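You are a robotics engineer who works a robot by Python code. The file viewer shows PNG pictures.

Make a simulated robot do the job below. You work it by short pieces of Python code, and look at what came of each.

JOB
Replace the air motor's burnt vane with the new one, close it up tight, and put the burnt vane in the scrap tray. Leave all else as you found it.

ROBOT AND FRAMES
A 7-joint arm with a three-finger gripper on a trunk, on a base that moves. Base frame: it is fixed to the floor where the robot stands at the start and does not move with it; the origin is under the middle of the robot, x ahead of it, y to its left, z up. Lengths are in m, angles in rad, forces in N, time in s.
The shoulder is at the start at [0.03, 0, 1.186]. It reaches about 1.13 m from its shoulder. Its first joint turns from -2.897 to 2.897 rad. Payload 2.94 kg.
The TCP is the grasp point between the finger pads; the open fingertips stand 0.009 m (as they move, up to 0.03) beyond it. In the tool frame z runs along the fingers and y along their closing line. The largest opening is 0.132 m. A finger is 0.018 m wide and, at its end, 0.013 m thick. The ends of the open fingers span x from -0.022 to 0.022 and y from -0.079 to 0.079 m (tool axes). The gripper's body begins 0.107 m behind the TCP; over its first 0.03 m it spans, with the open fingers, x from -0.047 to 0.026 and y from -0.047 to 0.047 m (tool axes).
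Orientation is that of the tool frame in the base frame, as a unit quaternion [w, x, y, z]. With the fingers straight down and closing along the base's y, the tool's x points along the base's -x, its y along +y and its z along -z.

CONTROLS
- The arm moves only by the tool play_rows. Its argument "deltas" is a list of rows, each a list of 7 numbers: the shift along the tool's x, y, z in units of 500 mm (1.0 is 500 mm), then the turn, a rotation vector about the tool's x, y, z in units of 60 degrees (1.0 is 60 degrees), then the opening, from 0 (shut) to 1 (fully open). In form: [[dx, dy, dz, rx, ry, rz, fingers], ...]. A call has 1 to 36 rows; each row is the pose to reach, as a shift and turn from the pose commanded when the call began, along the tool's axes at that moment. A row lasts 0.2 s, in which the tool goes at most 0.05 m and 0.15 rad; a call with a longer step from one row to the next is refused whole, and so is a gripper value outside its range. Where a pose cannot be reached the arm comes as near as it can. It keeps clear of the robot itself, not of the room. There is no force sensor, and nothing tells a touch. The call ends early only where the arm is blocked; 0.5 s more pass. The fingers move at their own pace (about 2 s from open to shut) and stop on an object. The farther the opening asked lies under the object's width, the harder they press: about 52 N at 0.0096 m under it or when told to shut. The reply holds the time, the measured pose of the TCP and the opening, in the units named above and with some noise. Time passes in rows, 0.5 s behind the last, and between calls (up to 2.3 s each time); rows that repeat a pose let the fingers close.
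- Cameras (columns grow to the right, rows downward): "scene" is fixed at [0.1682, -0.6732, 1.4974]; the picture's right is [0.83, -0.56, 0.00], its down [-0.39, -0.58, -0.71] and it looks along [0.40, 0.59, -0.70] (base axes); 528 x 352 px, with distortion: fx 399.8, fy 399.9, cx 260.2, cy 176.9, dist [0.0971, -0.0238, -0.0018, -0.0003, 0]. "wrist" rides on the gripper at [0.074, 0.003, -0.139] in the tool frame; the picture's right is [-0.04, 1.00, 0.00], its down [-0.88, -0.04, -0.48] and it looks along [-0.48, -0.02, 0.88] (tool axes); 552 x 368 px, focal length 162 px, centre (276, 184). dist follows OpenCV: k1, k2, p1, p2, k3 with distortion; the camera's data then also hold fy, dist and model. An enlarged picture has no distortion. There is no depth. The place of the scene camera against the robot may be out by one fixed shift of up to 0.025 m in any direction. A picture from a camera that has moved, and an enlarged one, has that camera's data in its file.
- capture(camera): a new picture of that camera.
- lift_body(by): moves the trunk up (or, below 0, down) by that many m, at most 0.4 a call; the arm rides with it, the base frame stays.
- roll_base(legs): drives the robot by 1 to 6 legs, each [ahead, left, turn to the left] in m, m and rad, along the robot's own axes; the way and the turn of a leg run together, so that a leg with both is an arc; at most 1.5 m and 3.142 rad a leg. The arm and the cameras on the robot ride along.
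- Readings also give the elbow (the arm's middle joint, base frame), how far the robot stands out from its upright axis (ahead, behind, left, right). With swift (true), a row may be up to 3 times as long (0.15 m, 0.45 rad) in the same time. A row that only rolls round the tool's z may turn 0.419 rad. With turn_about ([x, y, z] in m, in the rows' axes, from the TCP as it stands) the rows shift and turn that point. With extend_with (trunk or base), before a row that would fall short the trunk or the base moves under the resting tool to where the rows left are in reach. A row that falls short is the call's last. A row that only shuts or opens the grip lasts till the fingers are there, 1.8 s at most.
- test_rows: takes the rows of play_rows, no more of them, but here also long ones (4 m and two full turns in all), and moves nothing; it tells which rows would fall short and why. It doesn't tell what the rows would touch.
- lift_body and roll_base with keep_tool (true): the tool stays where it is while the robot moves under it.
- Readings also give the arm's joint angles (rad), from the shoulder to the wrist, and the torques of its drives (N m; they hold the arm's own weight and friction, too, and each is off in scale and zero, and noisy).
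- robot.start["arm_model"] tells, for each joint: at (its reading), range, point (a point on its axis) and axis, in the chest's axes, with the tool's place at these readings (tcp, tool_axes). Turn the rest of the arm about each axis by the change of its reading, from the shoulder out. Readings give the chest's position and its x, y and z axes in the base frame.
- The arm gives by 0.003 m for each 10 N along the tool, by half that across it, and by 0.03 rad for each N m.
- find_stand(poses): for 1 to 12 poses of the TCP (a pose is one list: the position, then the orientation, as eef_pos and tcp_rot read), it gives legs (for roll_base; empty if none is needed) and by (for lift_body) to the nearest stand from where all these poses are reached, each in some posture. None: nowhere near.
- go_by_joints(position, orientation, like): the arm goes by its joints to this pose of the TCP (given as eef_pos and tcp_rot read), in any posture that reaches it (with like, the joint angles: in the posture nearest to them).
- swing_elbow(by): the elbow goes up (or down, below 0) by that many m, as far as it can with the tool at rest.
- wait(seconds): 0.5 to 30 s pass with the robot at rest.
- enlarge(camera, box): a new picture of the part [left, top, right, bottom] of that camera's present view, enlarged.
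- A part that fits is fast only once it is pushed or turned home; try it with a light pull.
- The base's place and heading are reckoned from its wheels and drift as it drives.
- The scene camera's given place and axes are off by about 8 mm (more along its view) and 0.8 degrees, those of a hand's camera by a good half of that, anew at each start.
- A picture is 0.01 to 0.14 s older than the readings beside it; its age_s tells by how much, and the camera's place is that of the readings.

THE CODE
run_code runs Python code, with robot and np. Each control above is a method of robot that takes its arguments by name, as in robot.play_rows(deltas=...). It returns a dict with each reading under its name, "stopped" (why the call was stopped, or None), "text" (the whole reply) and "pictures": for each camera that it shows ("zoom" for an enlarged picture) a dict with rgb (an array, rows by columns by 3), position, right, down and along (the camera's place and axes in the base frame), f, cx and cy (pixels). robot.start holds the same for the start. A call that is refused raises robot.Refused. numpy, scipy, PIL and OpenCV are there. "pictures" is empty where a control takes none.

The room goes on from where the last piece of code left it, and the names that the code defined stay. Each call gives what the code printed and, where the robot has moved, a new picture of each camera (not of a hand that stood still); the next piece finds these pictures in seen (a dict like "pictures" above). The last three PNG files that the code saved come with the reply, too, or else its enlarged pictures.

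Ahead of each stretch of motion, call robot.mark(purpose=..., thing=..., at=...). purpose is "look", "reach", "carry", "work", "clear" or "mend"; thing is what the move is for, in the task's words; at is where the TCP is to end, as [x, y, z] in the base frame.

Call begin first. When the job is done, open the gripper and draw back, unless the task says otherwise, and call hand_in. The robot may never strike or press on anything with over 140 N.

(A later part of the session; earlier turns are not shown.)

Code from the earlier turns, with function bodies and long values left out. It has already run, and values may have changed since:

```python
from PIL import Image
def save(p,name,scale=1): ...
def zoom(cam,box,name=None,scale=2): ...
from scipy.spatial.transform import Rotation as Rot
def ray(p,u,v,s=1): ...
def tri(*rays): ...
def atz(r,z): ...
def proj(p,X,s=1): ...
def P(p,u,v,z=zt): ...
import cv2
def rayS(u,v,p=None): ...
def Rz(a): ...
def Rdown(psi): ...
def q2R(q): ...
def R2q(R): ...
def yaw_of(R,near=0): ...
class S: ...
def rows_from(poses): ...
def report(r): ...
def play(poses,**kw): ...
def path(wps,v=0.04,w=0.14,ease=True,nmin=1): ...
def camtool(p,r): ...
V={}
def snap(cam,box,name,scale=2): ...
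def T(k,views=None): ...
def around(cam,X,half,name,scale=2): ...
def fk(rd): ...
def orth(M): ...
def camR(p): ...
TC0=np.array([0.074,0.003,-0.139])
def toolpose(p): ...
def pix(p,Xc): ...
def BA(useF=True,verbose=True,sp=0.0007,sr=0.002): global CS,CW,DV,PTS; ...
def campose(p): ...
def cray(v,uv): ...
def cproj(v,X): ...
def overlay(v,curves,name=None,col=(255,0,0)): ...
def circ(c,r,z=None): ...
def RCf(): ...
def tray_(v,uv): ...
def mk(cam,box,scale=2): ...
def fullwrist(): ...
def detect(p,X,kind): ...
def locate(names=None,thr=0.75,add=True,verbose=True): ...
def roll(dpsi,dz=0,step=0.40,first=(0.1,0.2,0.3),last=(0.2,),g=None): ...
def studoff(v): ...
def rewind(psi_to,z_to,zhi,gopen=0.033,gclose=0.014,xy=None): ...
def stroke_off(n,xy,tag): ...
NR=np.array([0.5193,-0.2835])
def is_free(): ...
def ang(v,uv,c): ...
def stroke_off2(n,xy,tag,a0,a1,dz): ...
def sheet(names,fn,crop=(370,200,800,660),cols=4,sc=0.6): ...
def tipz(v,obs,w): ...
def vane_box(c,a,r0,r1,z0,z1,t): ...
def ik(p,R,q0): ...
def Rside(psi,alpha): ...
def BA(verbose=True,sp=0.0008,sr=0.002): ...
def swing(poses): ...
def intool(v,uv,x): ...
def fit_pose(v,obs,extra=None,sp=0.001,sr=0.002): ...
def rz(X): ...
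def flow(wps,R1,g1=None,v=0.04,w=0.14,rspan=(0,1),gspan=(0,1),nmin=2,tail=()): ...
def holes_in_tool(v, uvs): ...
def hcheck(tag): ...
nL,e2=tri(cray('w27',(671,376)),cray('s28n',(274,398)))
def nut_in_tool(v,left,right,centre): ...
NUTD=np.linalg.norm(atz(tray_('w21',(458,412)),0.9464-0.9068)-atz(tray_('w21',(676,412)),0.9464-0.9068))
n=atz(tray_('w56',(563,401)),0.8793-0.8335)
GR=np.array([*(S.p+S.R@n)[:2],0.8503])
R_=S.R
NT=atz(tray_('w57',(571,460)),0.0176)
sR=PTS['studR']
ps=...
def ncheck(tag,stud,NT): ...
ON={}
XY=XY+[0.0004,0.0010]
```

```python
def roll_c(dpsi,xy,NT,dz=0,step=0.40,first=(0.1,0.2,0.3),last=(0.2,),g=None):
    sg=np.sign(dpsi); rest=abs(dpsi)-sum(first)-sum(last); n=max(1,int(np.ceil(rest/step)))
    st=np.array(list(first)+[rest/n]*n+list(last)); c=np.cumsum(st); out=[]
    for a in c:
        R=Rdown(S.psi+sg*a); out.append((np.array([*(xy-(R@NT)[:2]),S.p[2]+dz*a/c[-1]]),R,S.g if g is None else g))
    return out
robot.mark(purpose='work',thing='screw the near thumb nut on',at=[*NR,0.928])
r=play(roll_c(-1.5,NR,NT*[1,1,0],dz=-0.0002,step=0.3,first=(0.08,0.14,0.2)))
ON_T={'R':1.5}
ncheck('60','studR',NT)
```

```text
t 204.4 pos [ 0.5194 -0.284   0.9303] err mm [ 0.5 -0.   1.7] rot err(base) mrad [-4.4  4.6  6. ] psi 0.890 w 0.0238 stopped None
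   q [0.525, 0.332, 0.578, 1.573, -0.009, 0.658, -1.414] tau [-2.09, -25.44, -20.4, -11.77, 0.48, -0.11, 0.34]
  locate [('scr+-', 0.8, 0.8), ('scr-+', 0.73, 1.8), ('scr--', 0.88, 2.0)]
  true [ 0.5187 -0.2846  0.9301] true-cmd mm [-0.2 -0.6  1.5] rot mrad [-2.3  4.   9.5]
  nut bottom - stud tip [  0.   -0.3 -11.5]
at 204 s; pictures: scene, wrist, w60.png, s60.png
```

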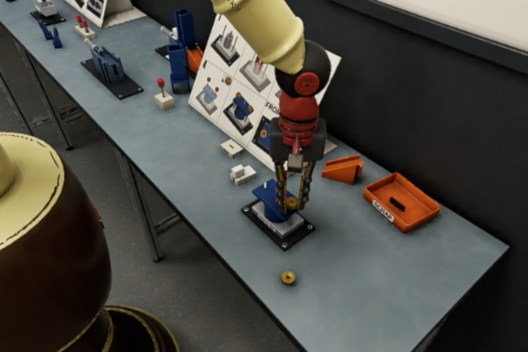

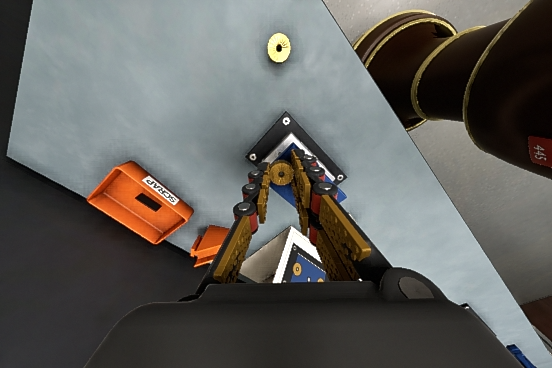

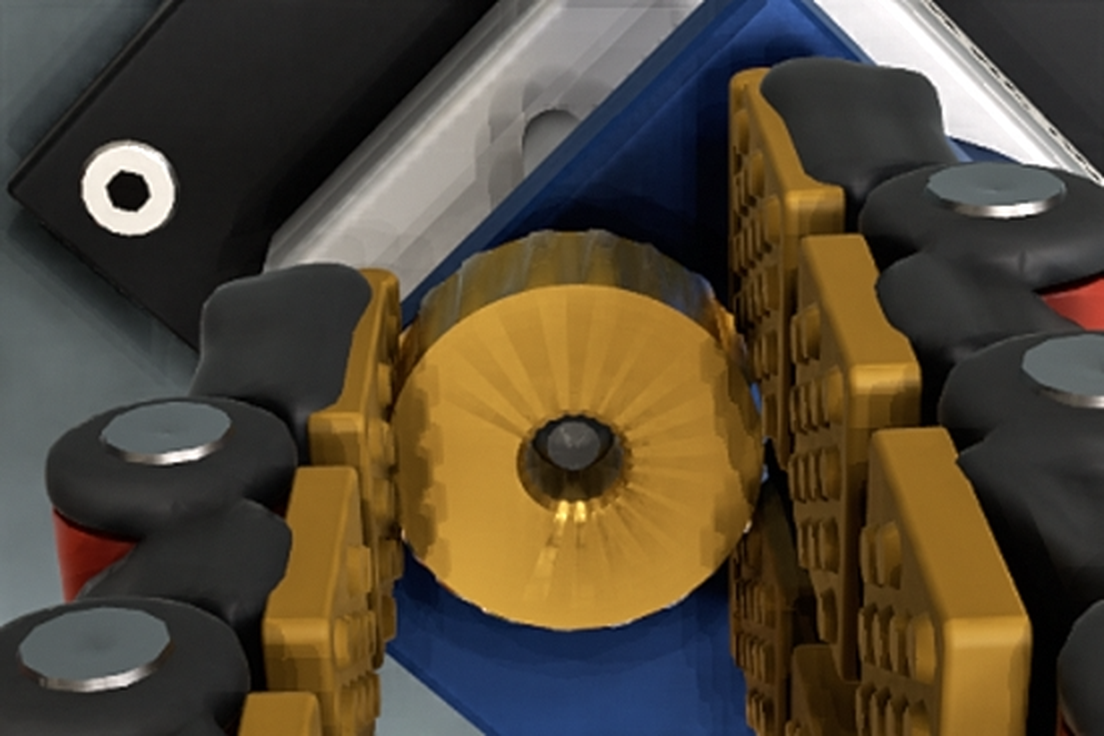

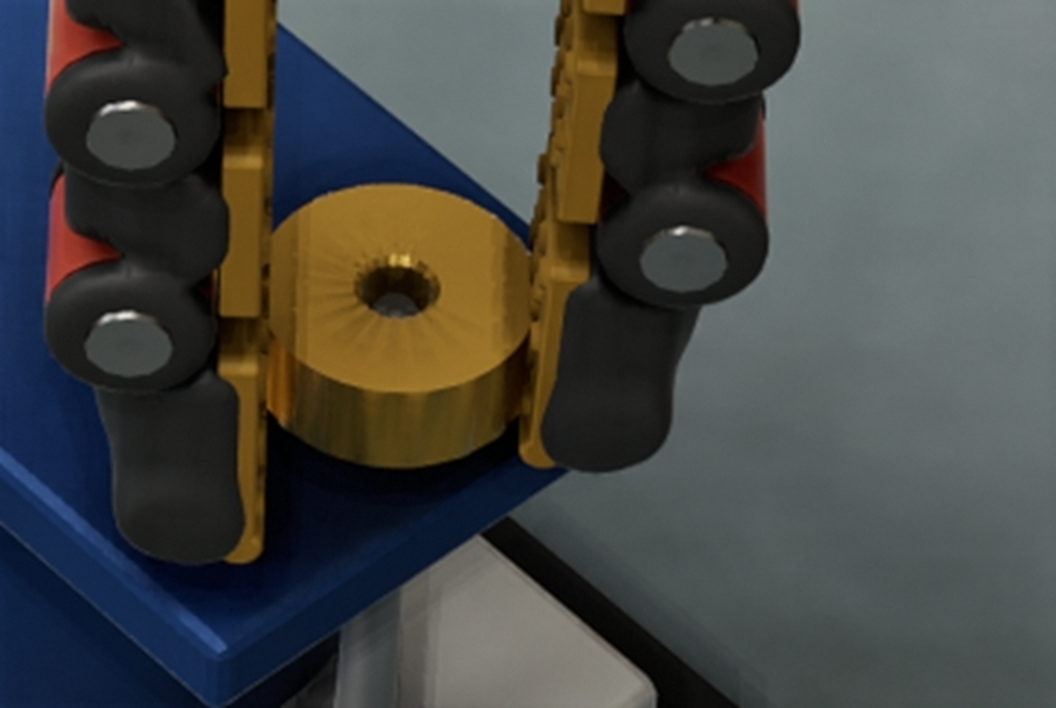

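```python
NR=np.array([0.5192,-0.2838])
d=-3.45-S.psi
r=play(roll_c(d,NR,NT*[1,1,0],dz=-0.0008,first=(0.2,)))
ON_T['R']-=d
ncheck('61','studR',NT)
```

```text
t 207.2 pos [ 0.5194 -0.2844  0.929 ] err mm [-0.4 -0.4  1.2] rot err(base) mrad [0.  0.  1.1] psi -3.450 w 0.0238 stopped None
   q [0.527, 0.332, 0.586, 1.562, 0.0, 0.66, 2.923] tau [0.7, -24.83, -20.07, -12.85, -0.18, -0.78, 0.03]
  locate [('scr++', 0.79, 1.8), ('scr+-', 0.78, 2.4), ('shaft', 0.89, 1.5)]
  true [ 0.5194 -0.2843  0.9285] true-cmd mm [-0.4 -0.2  0.7] rot mrad [ 2.9 -0.1 13.4]
  nut bottom - stud tip [ -0.1  -0.1 -13.1]
at 207 s; pictures: scene, wrist, w61.png, s61.png
```

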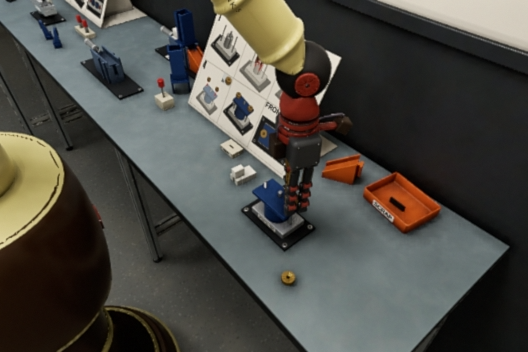

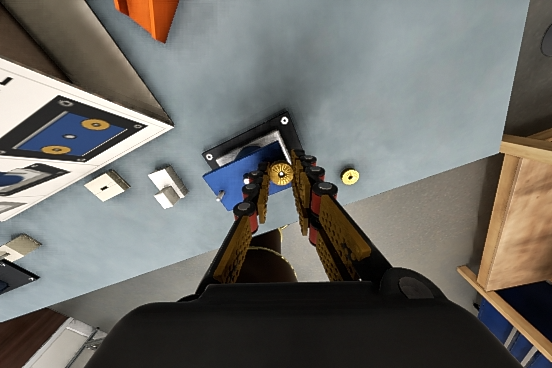

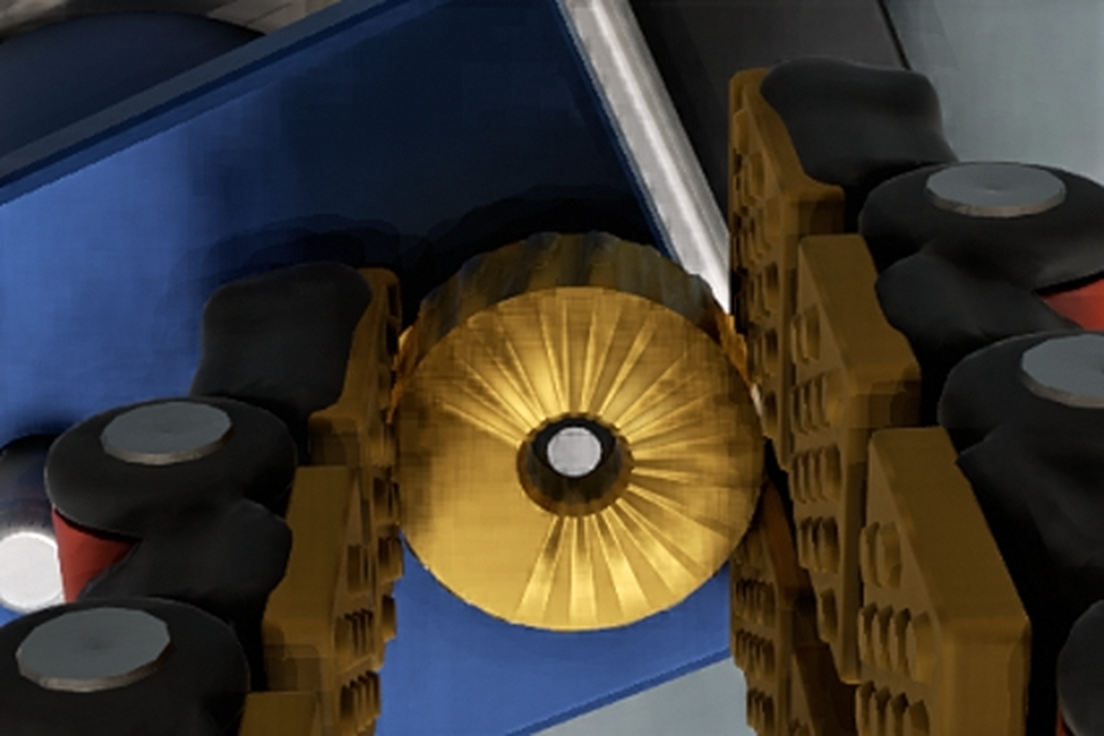

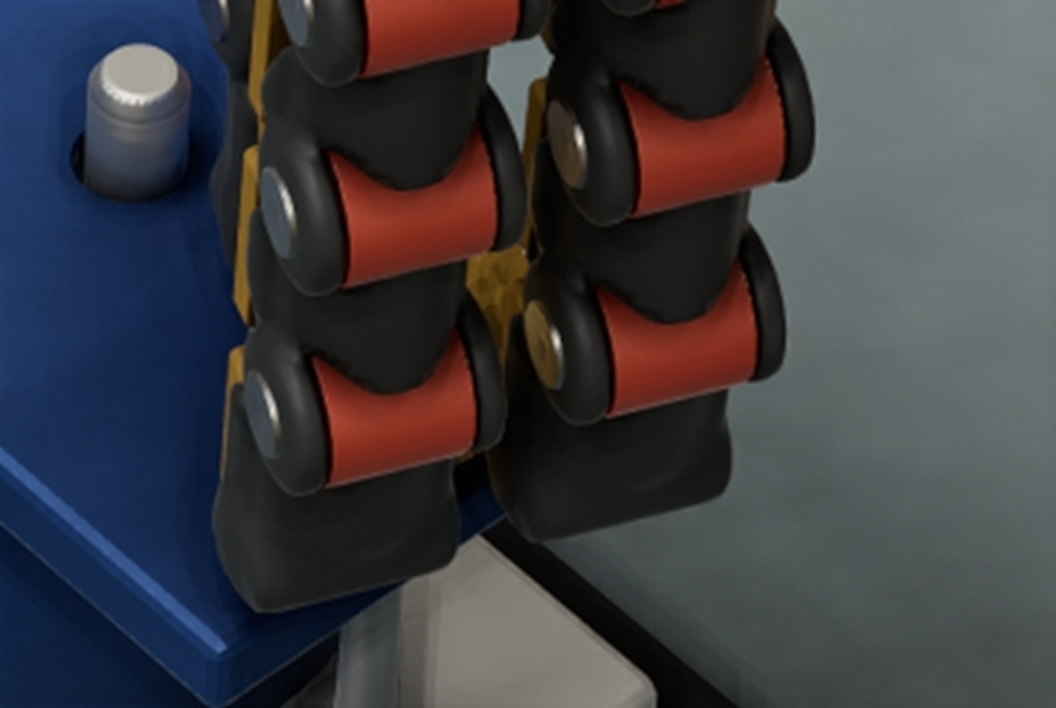

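```python
def stroke_on(n,xy,tag,a0,a1,zg,dz=-0.0012,gopen=0.032):
    robot.mark(purpose='work',thing='screw the %s thumb nut down'%('near' if n=='R' else 'far'),at=[*xy,zg+dz])
    r=play(rewind(a0,zg,0.9355,gopen=gopen,xy=xy))
    snap('wrist',[245,145,315,192],tag+'a');
    if abs(r['gripper_width']-0.024)<0.002:
        r=play(roll(a1-a0,dz=dz,first=(0.2,))); ON_T[n]+=a0-a1
        snap('wrist',[245,145,315,192],tag+'b'); print('turns on',ON_T[n]/2/np.pi); return r
for i in range(3):
    r=stroke_on('R',NR,'w62_%d'%i,2.40,-3.46,0.9275-0.0009*i)
    if r is None or r['stopped'] or r['joint torques'][6]>0.6: break
sheet(['w62_%d%s'%(j,c) for j in range(i+1) for c in 'ab'],'sheet.png',cols=3,sc=0.8)
```

```text
t 212.5 pos [ 0.5191 -0.2839  0.9277] err mm [-0.1 -0.1  0.2] rot err(base) mrad [ 0.4 -4.5  3.2] psi 2.400 w 0.0238 stopped None
   q [0.529, 0.337, 0.571, 1.583, 0.007, 0.644, -2.937] tau [2.33, -26.22, -20.09, -11.55, -0.4, -0.01, 0.19]
t 216.1 pos [ 0.5198 -0.2831  0.9278] err mm [0.6 0.7 1.5] rot err(base) mrad [ 3.9 -0.6 -7. ] psi -3.460 w 0.0238 stopped None
   q [0.531, 0.333, 0.585, 1.569, 0.01, 0.653, 2.927] tau [2.91, -26.81, -20.7, -12.44, -0.37, -0.07, 0.14]
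turns on 1.8621128341751754
t 221.5 pos [ 0.5182 -0.284   0.9268] err mm [-1.  -0.2  0.2] rot err(base) mrad [-1.9  0.7  0.6] psi 2.400 w 0.0238 stopped None
   q [0.527, 0.346, 0.559, 1.587, -0.005, 0.648, -2.925] tau [1.14, -25.63, -21.33, -12.91, -0.23, -0.12, 0.26]
t 225.1 pos [ 0.5186 -0.2832  0.9259] err mm [-0.6  0.6  0.5] rot err(base) mrad [ 5.6 -2.9 -5. ] psi -3.460 w 0.0238 stopped None
   q [0.531, 0.34, 0.576, 1.574, 0.007, 0.648, 2.929] tau [0.66, -25.54, -21.64, -12.74, -0.16, -0.52, 0.27]
turns on 2.794760800693682
t 230.7 pos [ 0.5207 -0.2834  0.9263] err mm [1.5 0.4 0.6] rot err(base) mrad [ 3.7 -1.4 -5.7] psi 2.400 w 0.0244 stopped None
   q [0.529, 0.333, 0.585, 1.569, 0.007, 0.649, -2.93] tau [0.98, -26.06, -20.31, -10.34, -0.36, 0.6, 0.19]
t 234.3 pos [ 0.5193 -0.2834  0.9248] err mm [0.1 0.4 0.3] rot err(base) mrad [ 3.6 -2.6 -5. ] psi -3.460 w 0.0239 stopped None
   q [0.531, 0.33, 0.593, 1.564, 0.009, 0.648, 2.927] tau [3.74, -25.27, -21.32, -12.1, -0.65, 0.11, 0.29]
turns on 3.7274087672121885
at 234 s; pictures: scene, wrist, w62_2a.png, w62_2b.png, sheet.png
```

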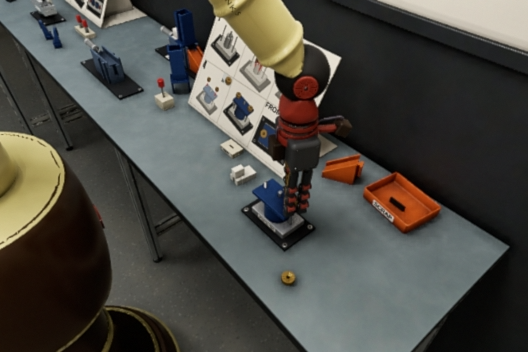

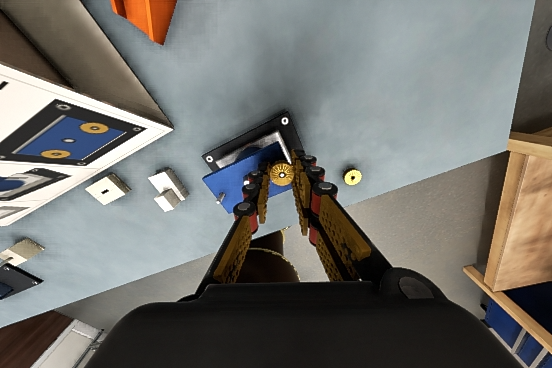

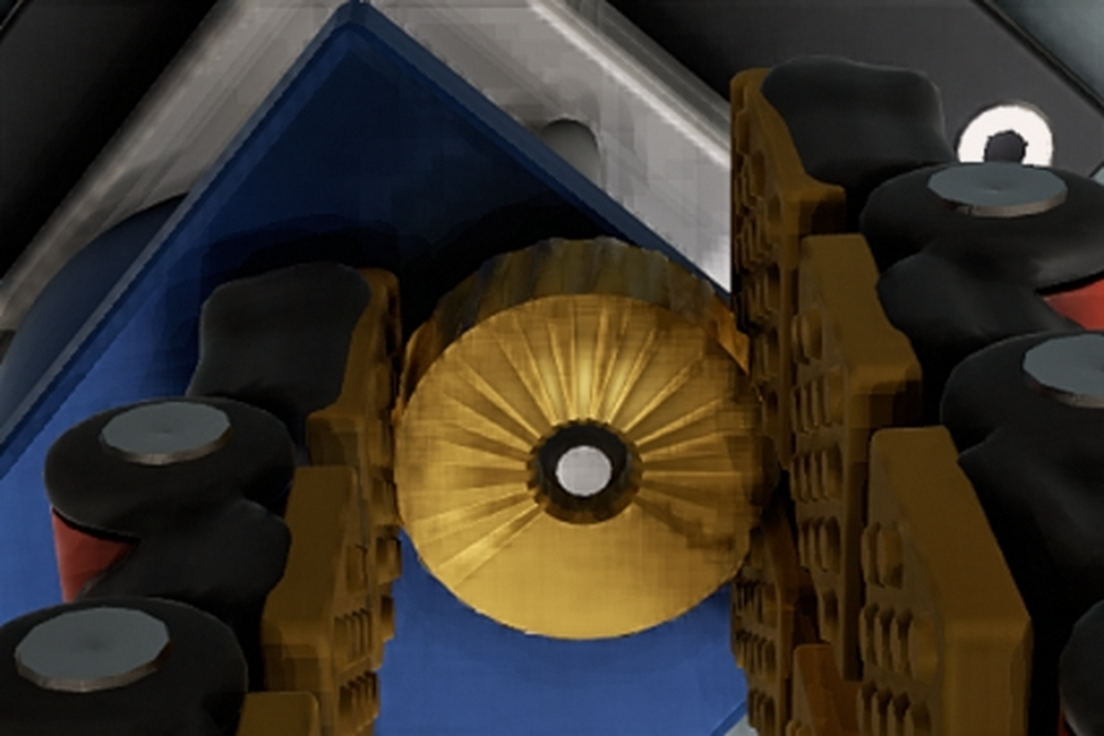

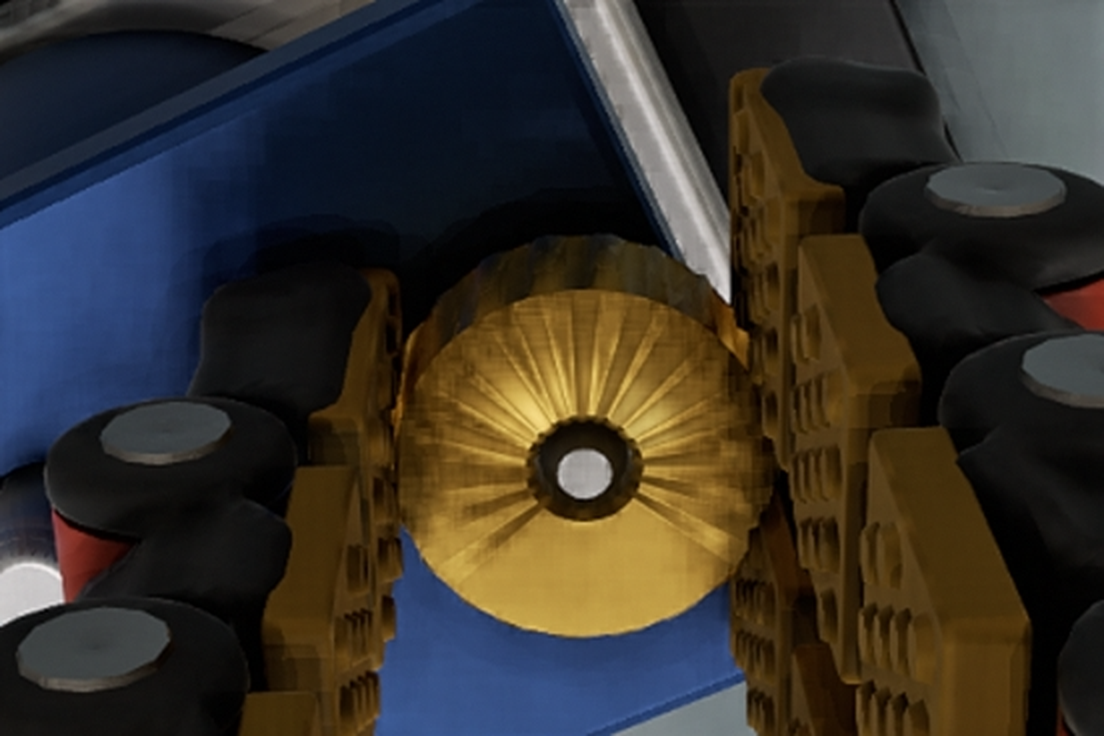

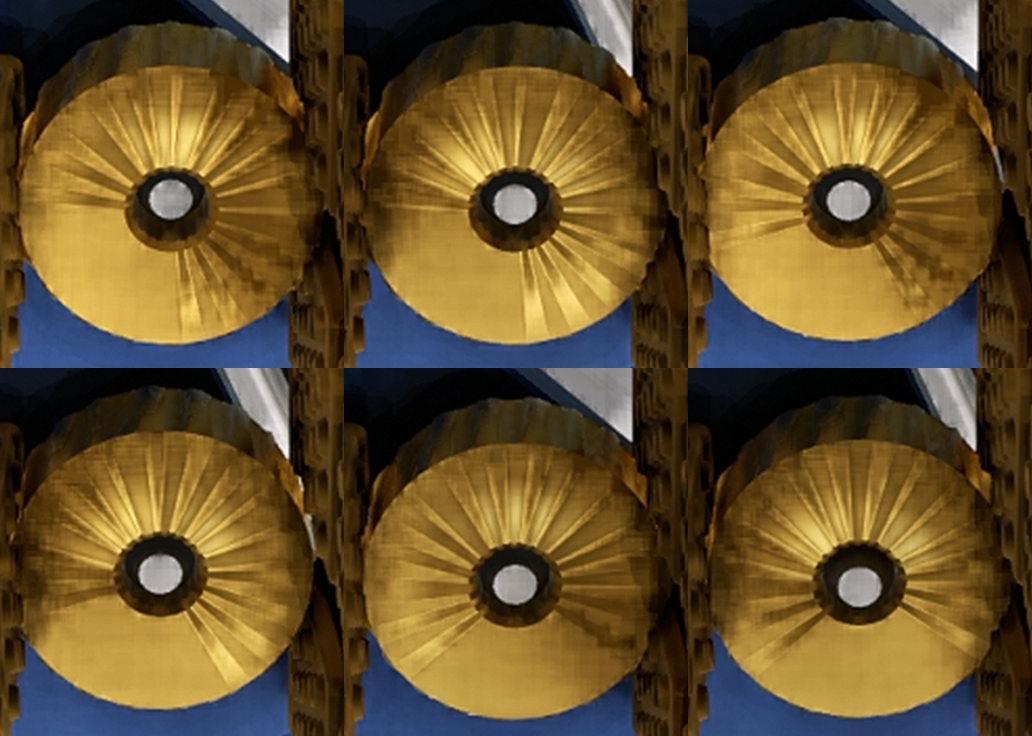

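```python
r=stroke_on('R',NR,'w63',2.40,-2.2,0.9248,dz=-0.0008)
```

```text
t 240.4 pos [ 0.5194 -0.2851  0.9253] err mm [ 0.2 -1.3  0.5] rot err(base) mrad [-2.3  5.2  0.6] psi 2.400 w 0.0239 stopped None
   q [0.525, 0.346, 0.567, 1.58, -0.005, 0.646, -2.923] tau [-2.19, -27.95, -20.84, -11.57, 0.39, 0.43, 0.33]
t 243.6 pos [ 0.5188 -0.2832  0.9241] err mm [-0.4  0.6  0.1] rot err(base) mrad [ 0.9 -1.8 -6.3] psi -2.200 w 0.0235 stopped None
   q [0.529, 0.351, 0.559, 1.59, 0.005, 0.641, 1.672] tau [2.71, -26.71, -18.65, -11.52, -0.65, 0.55, 0.32]
turns on 4.459521505434907
at 244 s; pictures: scene, wrist, w63a.png, w63b.png
```

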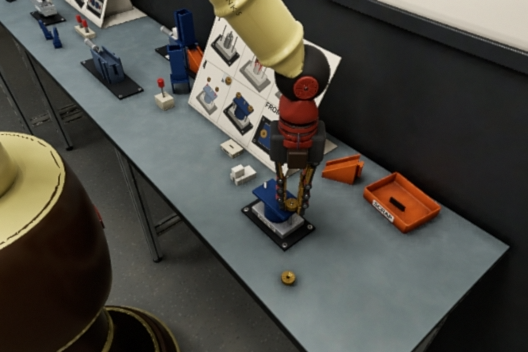

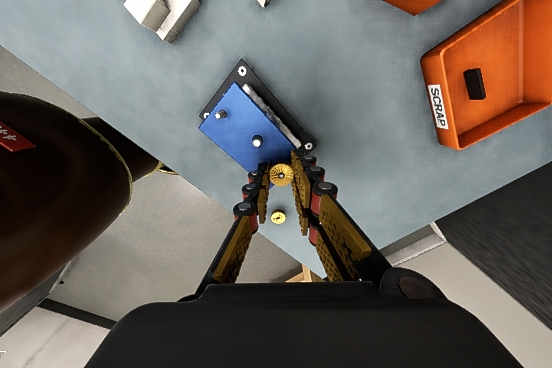

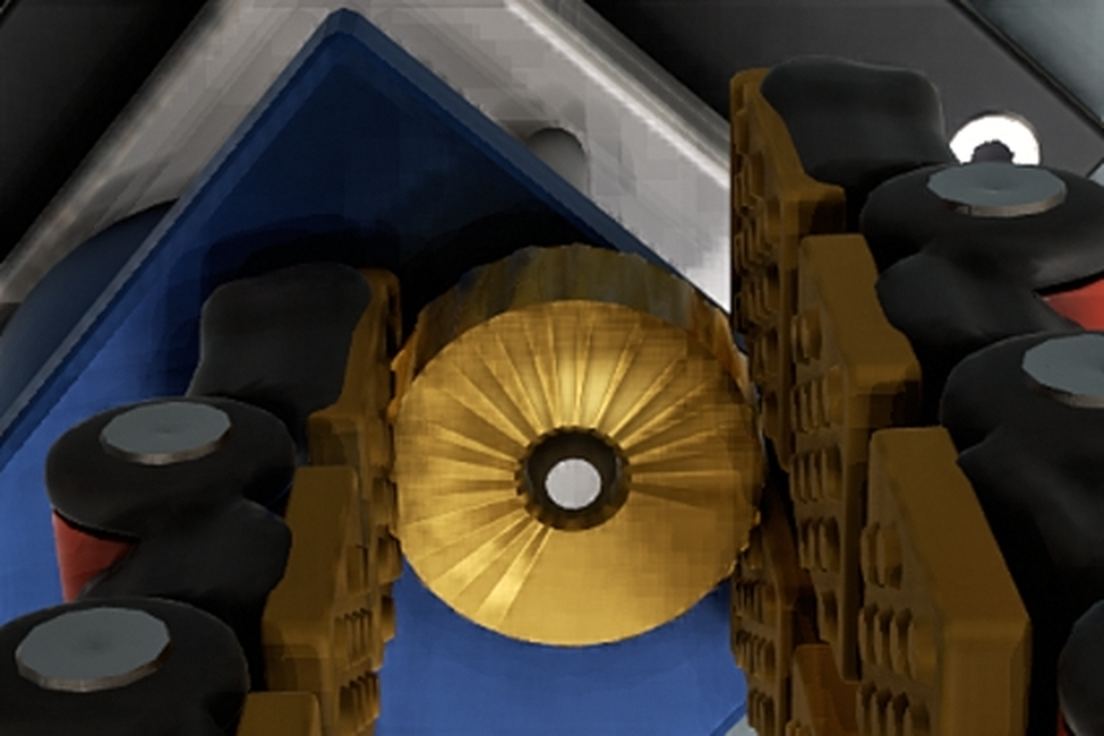

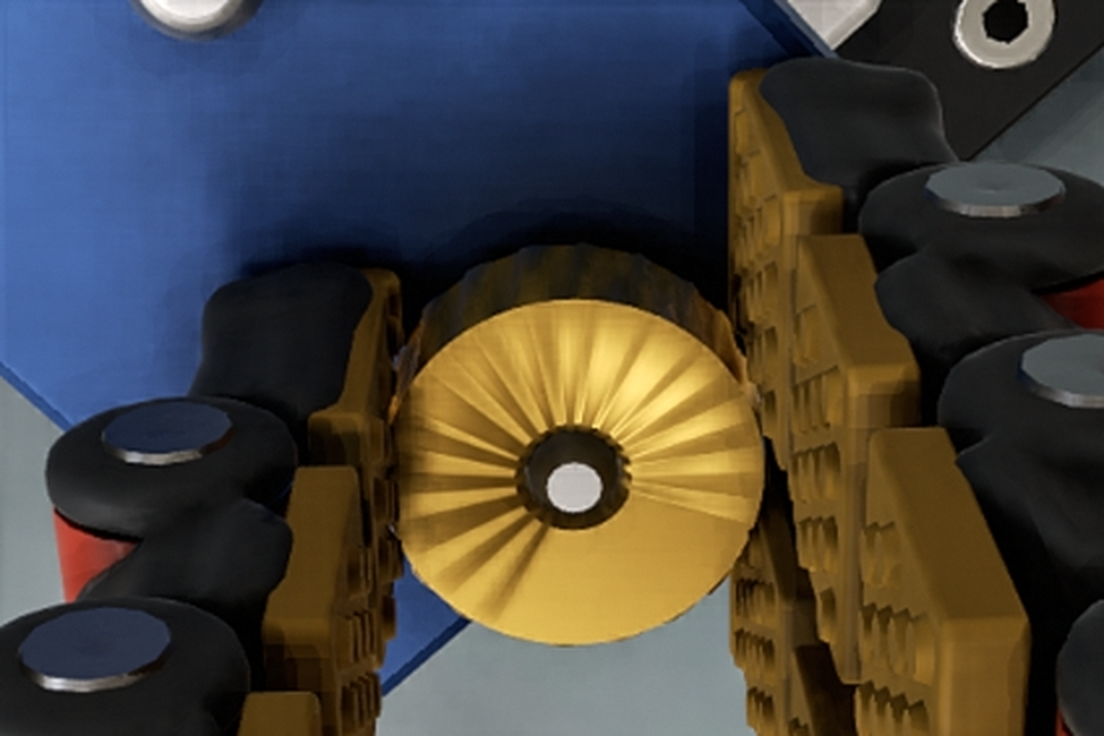

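```python
r=play(roll(-1.26,dz=-0.0002,step=0.25,first=(0.15,),last=(0.15,))); ON_T['R']+=1.26
snap('wrist',[245,145,315,192],'w64');
```

```text
t 245.2 pos [ 0.5208 -0.2842  0.9256] err mm [ 1.6 -0.4  1.8] rot err(base) mrad [-1.  -5.9 -5. ] psi -3.460 w 0.0235 stopped None
   q [0.529, 0.346, 0.56, 1.593, 0.003, 0.632, 2.936] tau [0.36, -27.41, -20.02, -9.35, -0.18, 1.32, 0.21]
at 245 s; pictures: scene, wrist, w64.png
```

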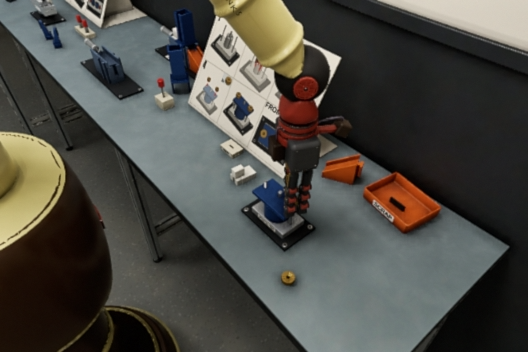

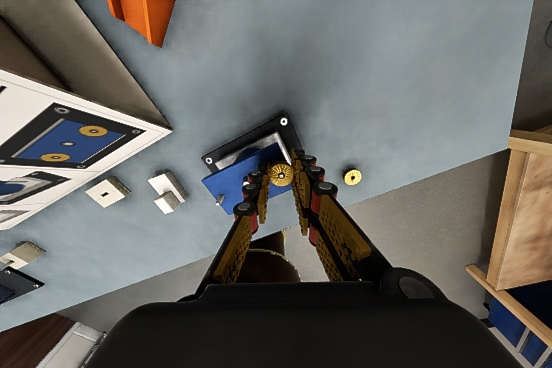

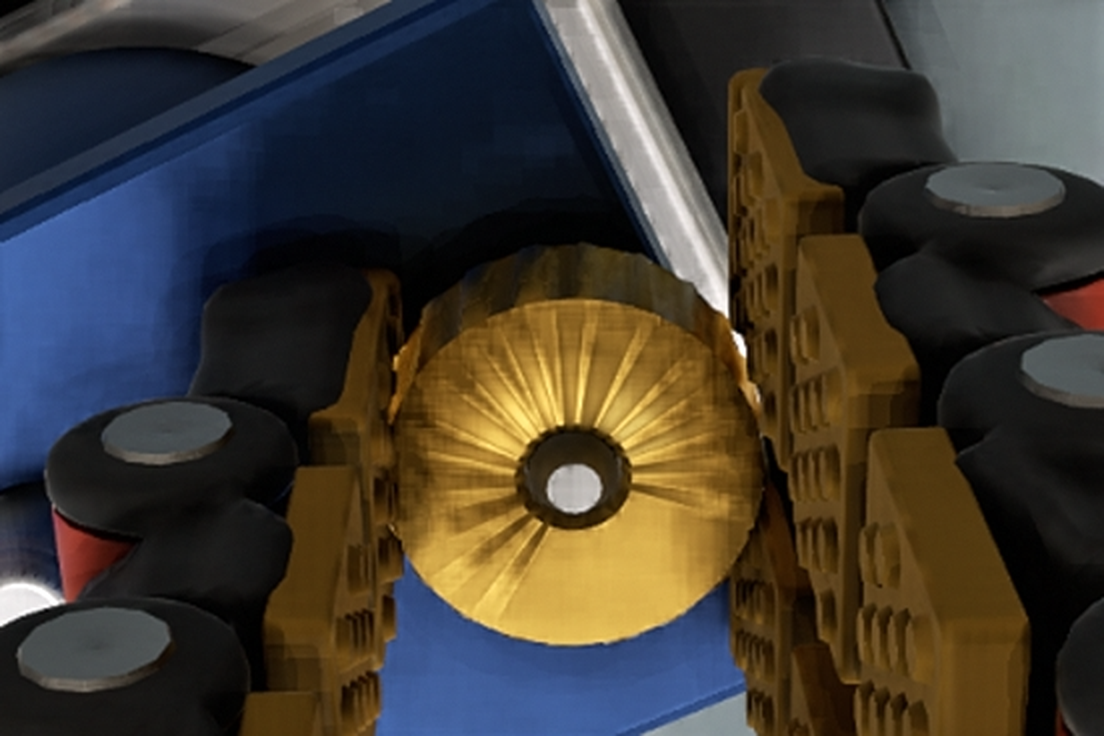

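```python
robot.mark(purpose='work',thing='tighten the near thumb nut',at=[*NR,0.9240])
NR=np.array([0.5190,-0.2838])
r=play(rewind(2.40,0.9243,0.9355,gopen=0.032,xy=NR))
snap('wrist',[245,145,315,192],'w65a');
tau0=0.25
for i in range(8):
    d=-1.2 if i==0 else -0.6
    r=play(roll(d,dz=-0.0001,step=0.3,first=(0.15,),last=(0.15,))); ON_T['R']-=d
    snap('wrist',[245,145,315,192],'w65_%d'%i)
    e=Rot.from_matrix(q2R(r['tcp_rot'])@S.R.T).as_rotvec()[2]
    if r['stopped'] or abs(r['joint torques'][6]-tau0)>0.25 or e>0.015: break
print(ON_T['R']/2/np.pi)
sheet(['w65a']+['w65_%d'%j for j in range(i+1)],'sheet.png',cols=4,sc=0.6)
```

```text
t 250.7 pos [ 0.5188 -0.2836  0.9242] err mm [-0.2  0.2 -0.1] rot err(base) mrad [-1.  -8.2  2.5] psi 2.400 w 0.024 stopped None
   q [0.529, 0.339, 0.574, 1.583, 0.009, 0.635, -2.937] tau [1.63, -26.22, -21.16, -12.0, -0.26, 0.1, 0.24]
t 252.0 pos [ 0.5203 -0.284   0.9255] err mm [ 1.3 -0.2  1.3] rot err(base) mrad [-3.3 -2.3 -1.8] psi 1.200 w 0.024 stopped None
   q [0.525, 0.337, 0.576, 1.58, -0.003, 0.639, -1.721] tau [0.92, -25.23, -19.17, -9.45, -0.04, 1.27, 0.34]
t 253.1 pos [ 0.5197 -0.2832  0.9246] err mm [0.7 0.6 0.5] rot err(base) mrad [-3.8 -1.2 -5.2] psi 0.600 w 0.024 stopped None
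   q [0.527, 0.337, 0.578, 1.578, -0.003, 0.641, -1.121] tau [1.04, -25.77, -19.87, -10.22, -0.01, 1.36, 0.26]
t 254.0 pos [ 0.5193 -0.2836  0.9245] err mm [0.3 0.2 0.5] rot err(base) mrad [-4. -0. -4.] psi 0.000 w 0.024 stopped None
   q [0.527, 0.337, 0.579, 1.576, -0.003, 0.642, -0.518] tau [0.87, -25.88, -19.71, -9.1, 0.07, 1.11, 0.15]
t 254.9 pos [ 0.5189 -0.2844  0.925 ] err mm [-0.1 -0.6  1.1] rot err(base) mrad [-3.2  3.1  0.8] psi -0.600 w 0.024 stopped None
   q [0.527, 0.339, 0.579, 1.573, -0.005, 0.646, 0.079] tau [-0.79, -25.71, -20.94, -11.22, 0.69, 0.6, 0.37]
t 255.9 pos [ 0.5182 -0.2822  0.9242] err mm [-0.8  1.6  0.4] rot err(base) mrad [0.6 4.4 9. ] psi -1.200 w 0.024 stopped None
   q [0.527, 0.337, 0.583, 1.574, -0.002, 0.646, 0.667] tau [1.25, -27.81, -22.88, -13.88, -0.03, -0.75, 0.5]
t 256.8 pos [ 0.5194 -0.2819  0.9224] err mm [ 0.4  1.9 -1.3] rot err(base) mrad [ 4.4  0.9 22.3] psi -1.800 w 0.0244 stopped None
   q [0.529, 0.337, 0.583, 1.573, 0.009, 0.646, 1.241] tau [3.58, -28.2, -22.11, -12.69, -0.15, -0.15, 1.02]
5.328507494716657
at 257 s; pictures: scene, wrist, w65_4.png, w65_5.png, sheet.png
```

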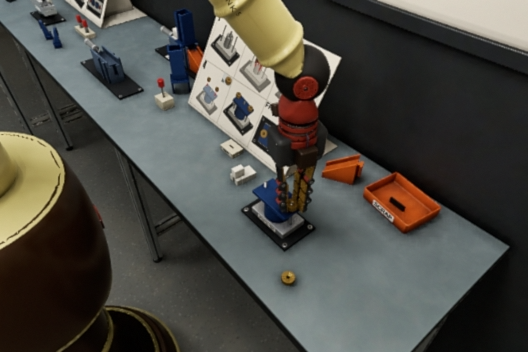

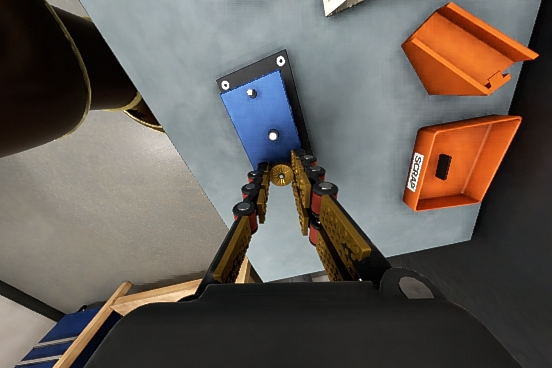

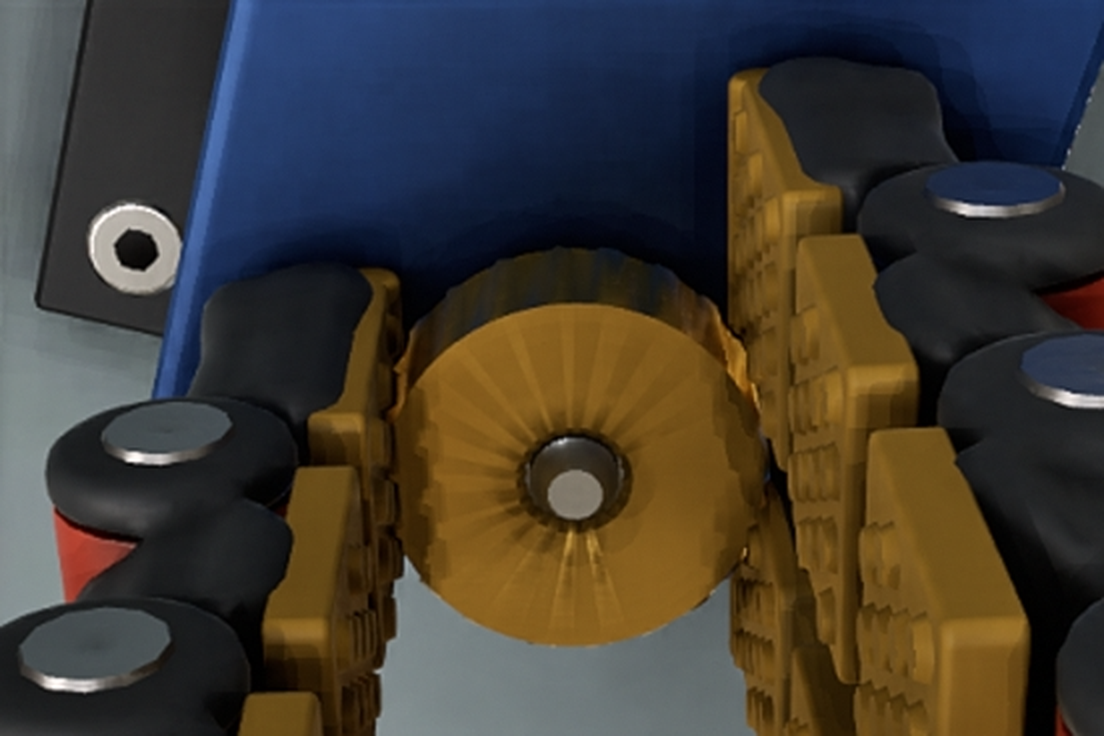

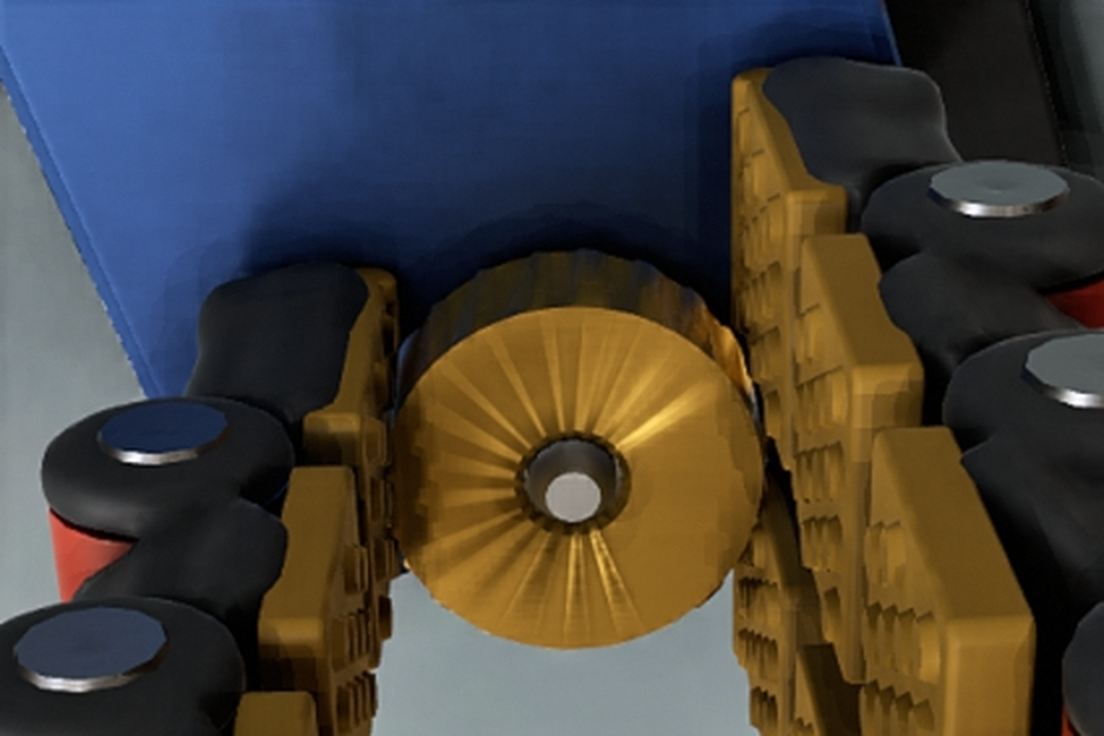

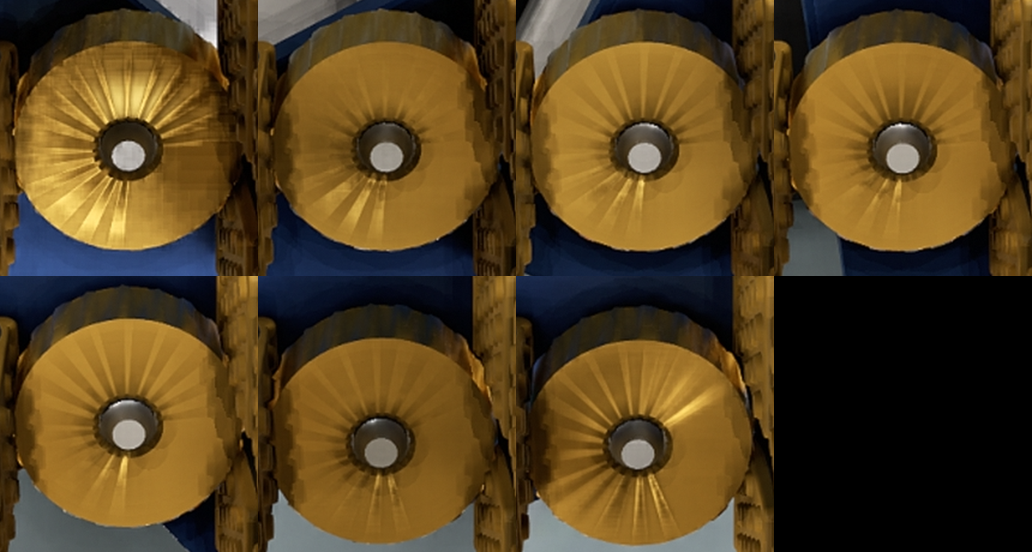

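```python
r=play(roll(-0.3,step=0.12,first=(0.08,),last=(0.08,))); ON_T['R']+=0.3
snap('wrist',[245,145,315,192],'w66');
def polar(v,c,r0=75,r1=150):
    im=cv2.cvtColor(np.array(Image.open(v+'.png')),cv2.COLOR_RGB2GRAY).astype(np.float32)
    a=np.radians(np.arange(0,360,0.5)); rr=np.arange(r0,r1)
    X=c[0]+np.outer(rr,np.cos(a)); Y=c[1]+np.outer(rr,np.sin(a))*0.93
    P_=cv2.remap(im,X.astype(np.float32),Y.astype(np.float32),cv2.INTER_LINEAR)
    return P_-cv2.GaussianBlur(P_,(0,0),8)
```

```text
t 257.9 pos [ 0.5189 -0.2831  0.9238] err mm [-0.1  0.7  0.1] rot err(base) mrad [-2.   3.5 14.6] psi -2.100 w 0.0239 stopped None
   q [0.525, 0.337, 0.585, 1.573, -0.005, 0.646, 1.566] tau [-0.32, -27.23, -23.13, -13.4, 0.65, -0.3, 0.68]
at 258 s; pictures: scene, wrist, w66.png
```

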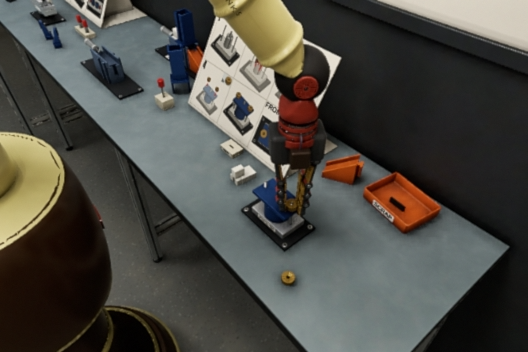

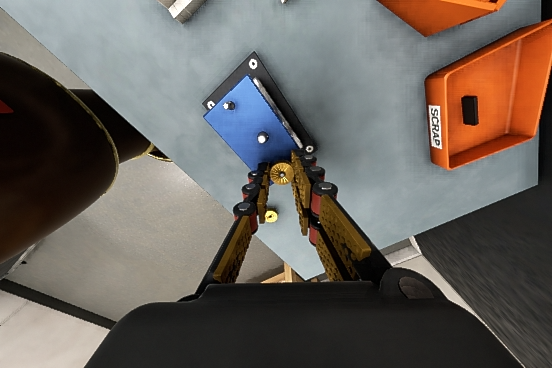

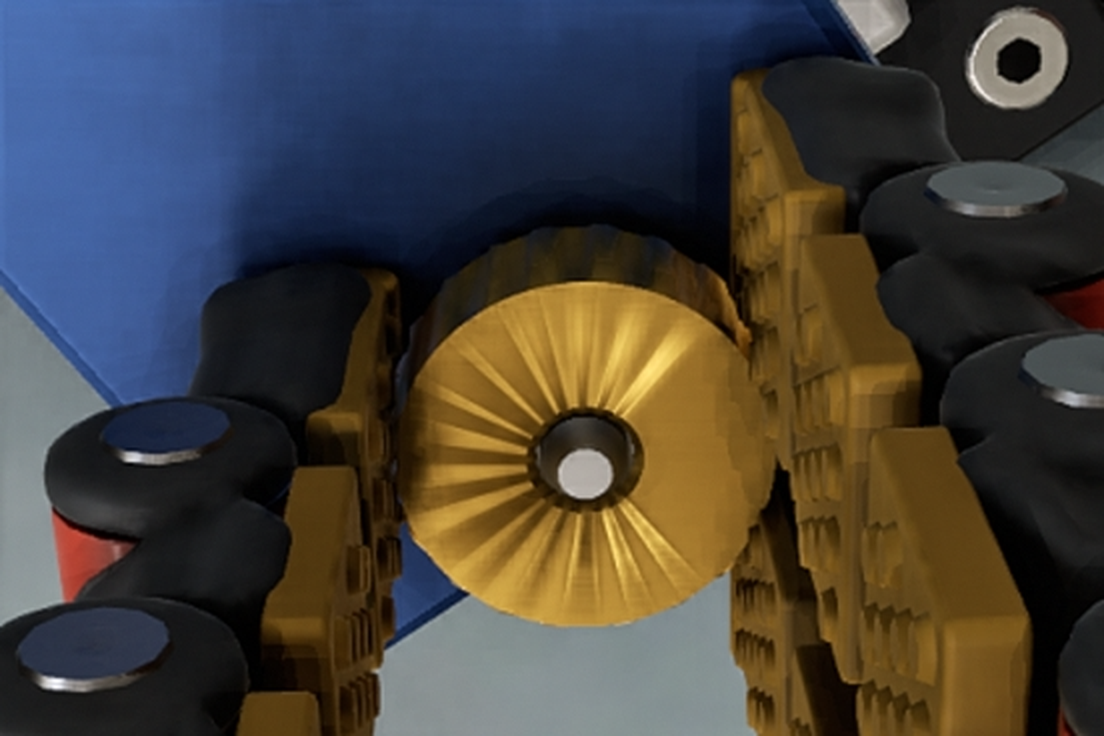

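```python
r=play(roll(-0.5,step=0.12,first=(0.08,),last=(0.08,))); ON_T['R']+=0.5
snap('wrist',[245,145,315,192],'w67');
def unwrap(v,c_uv,zc=0.0165):
    # nut's top face unrolled by base angle
    p=V[v]; im=cv2.cvtColor(np.array(Image.open(v+'.png')),cv2.COLOR_RGB2GRAY).astype(np.float32)
    c=atz(tray_(v,c_uv),zc); psi=yaw_of(q2R(p['read']['tcp_rot']),0); Rt=Rdown(psi)
    a=np.radians(np.arange(0,360,0.5)); rr=np.linspace(0.0045,0.0105,40); out=np.zeros((40,720),np.float32)
    D=np.stack([np.cos(a),np.sin(a),0*a],1)@Rt
    for i,r_ in enumerate(rr):
        Xc=(c+D*r_-TC0-CW[:3])@RCf(); s=p['scale']
        u=(p['cx']+p['f']*Xc[:,0]/Xc[:,2]+.5)*s-.5; w=(p['cy']+p['f']*Xc[:,1]/Xc[:,2]+.5)*s-.5
        out[i]=cv2.remap(im,u[None].astype(np.float32),w[None].astype(np.float32),cv2.INTER_LINEAR)[0]
    return np.clip(128+6*(out-cv2.GaussianBlur(out,(0,0),10)),0,255).astype(np.uint8)
def strips(lst,fn='strips.png'):
    rows_=[]
    for v,c in lst:
        u=cv2.cvtColor(cv2.resize(unwrap(v,c),(1080,70)),cv2.COLOR_GRAY2RGB); cv2.putText(u,v,(3,14),0,0.5,(255,0,0),1)
        for d in range(0,360,30): cv2.line(u,(d*3,62),(d*3,70),(255,0,0),1)
        rows_.append(u)
    Image.fromarray(np.vstack(rows_)).save(fn)
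strips([('w4f',(563,490)),('w65_3',(583,453)),('w65_4',(575,481)),('w65_5',(573,484)),('w66',(586,460))])
```

```text
t 259.3 pos [ 0.5206 -0.2824  0.9244] err mm [1.6 1.4 0.7] rot err(base) mrad [ 3.  -3.3 17.8] psi -2.600 w 0.0244 stopped None
   q [0.529, 0.335, 0.586, 1.571, 0.009, 0.642, 2.046] tau [4.16, -26.59, -21.35, -10.97, -0.19, 0.28, 0.8]
at 259 s; pictures: scene, wrist, w67.png, strips.png
```

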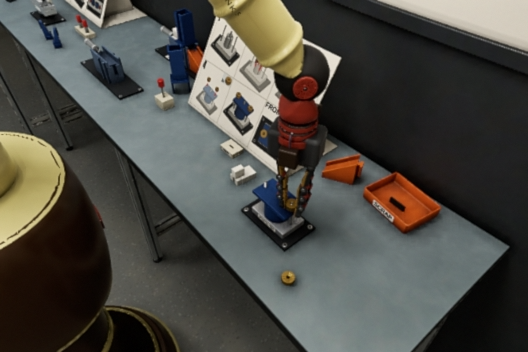

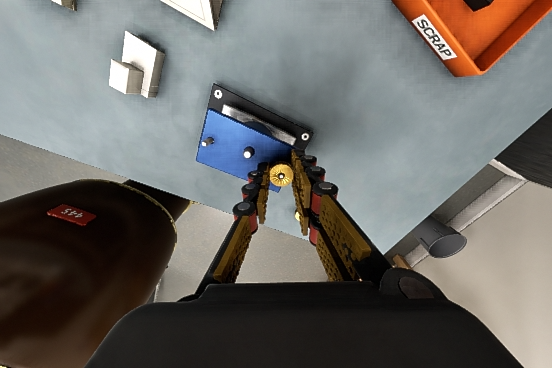

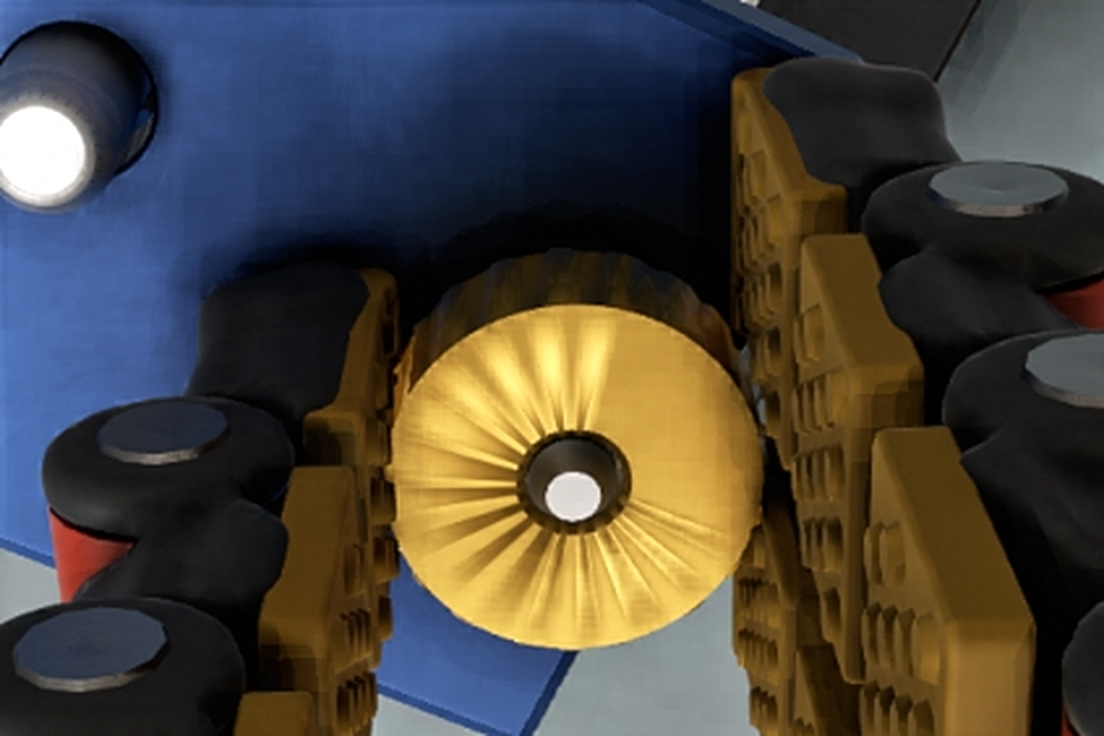

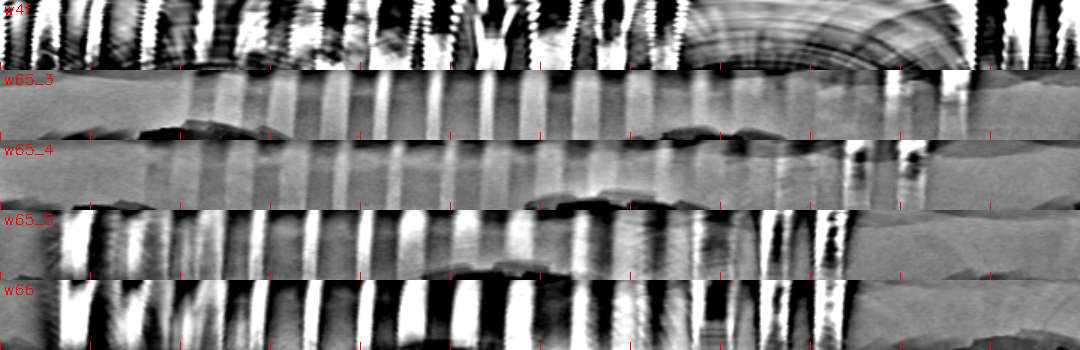

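```python
ON['studR']=True
robot.mark(purpose='clear',thing='near thumb nut, tight',at=[*NR,0.945])
r=play([(S.p.copy(),S.R,0.033),(S.p+[0,0,0.008],S.R,0.033),(S.p+[0,0,0.022],Rdown(S.psi+0.08),0.034)])
snap('wrist',[245,135,315,182],'w68');
GL=np.array([nL[0]+0.0003,nL[1],0.8503])
robot.mark(purpose='reach',thing='far thumb nut on the table',at=list(GL))
ps=flow([[0.505,-0.305,0.955],[0.465,-0.355,0.935],GL+[0,0,0.028]],-0.25,g1=0.036,v=0.03,w=0.147)
print(len(ps)); r=play(ps)
snap('wrist',[225,125,335,198],'w69');
around('scene',[0.517,-0.265,0.90],30,'s69');
```

```text
t 261.2 pos [ 0.5195 -0.2849  0.9459] err mm [ 0.5 -1.1  0.2] rot err(base) mrad [-4.4  0.7  0.4] psi -2.520 w 0.034 stopped None
   q [0.527, 0.321, 0.539, 1.599, -0.003, 0.677, 1.995] tau [0.4, -26.04, -20.43, -12.04, 0.0, 0.15, 0.28]
17
t 264.9 pos [ 0.4437 -0.3761  0.8796] err mm [ 0.2 -0.4  1.3] rot err(base) mrad [0.  0.  1.3] psi -0.250 w 0.0354 stopped None
   q [0.738, 0.4, 0.602, 1.578, 0.0, 0.557, -0.489] tau [0.46, -26.5, -20.48, -10.69, 0.03, 0.16, 0.31]
at 265 s; pictures: scene, wrist, w68.png, w69.png, s69.png
```

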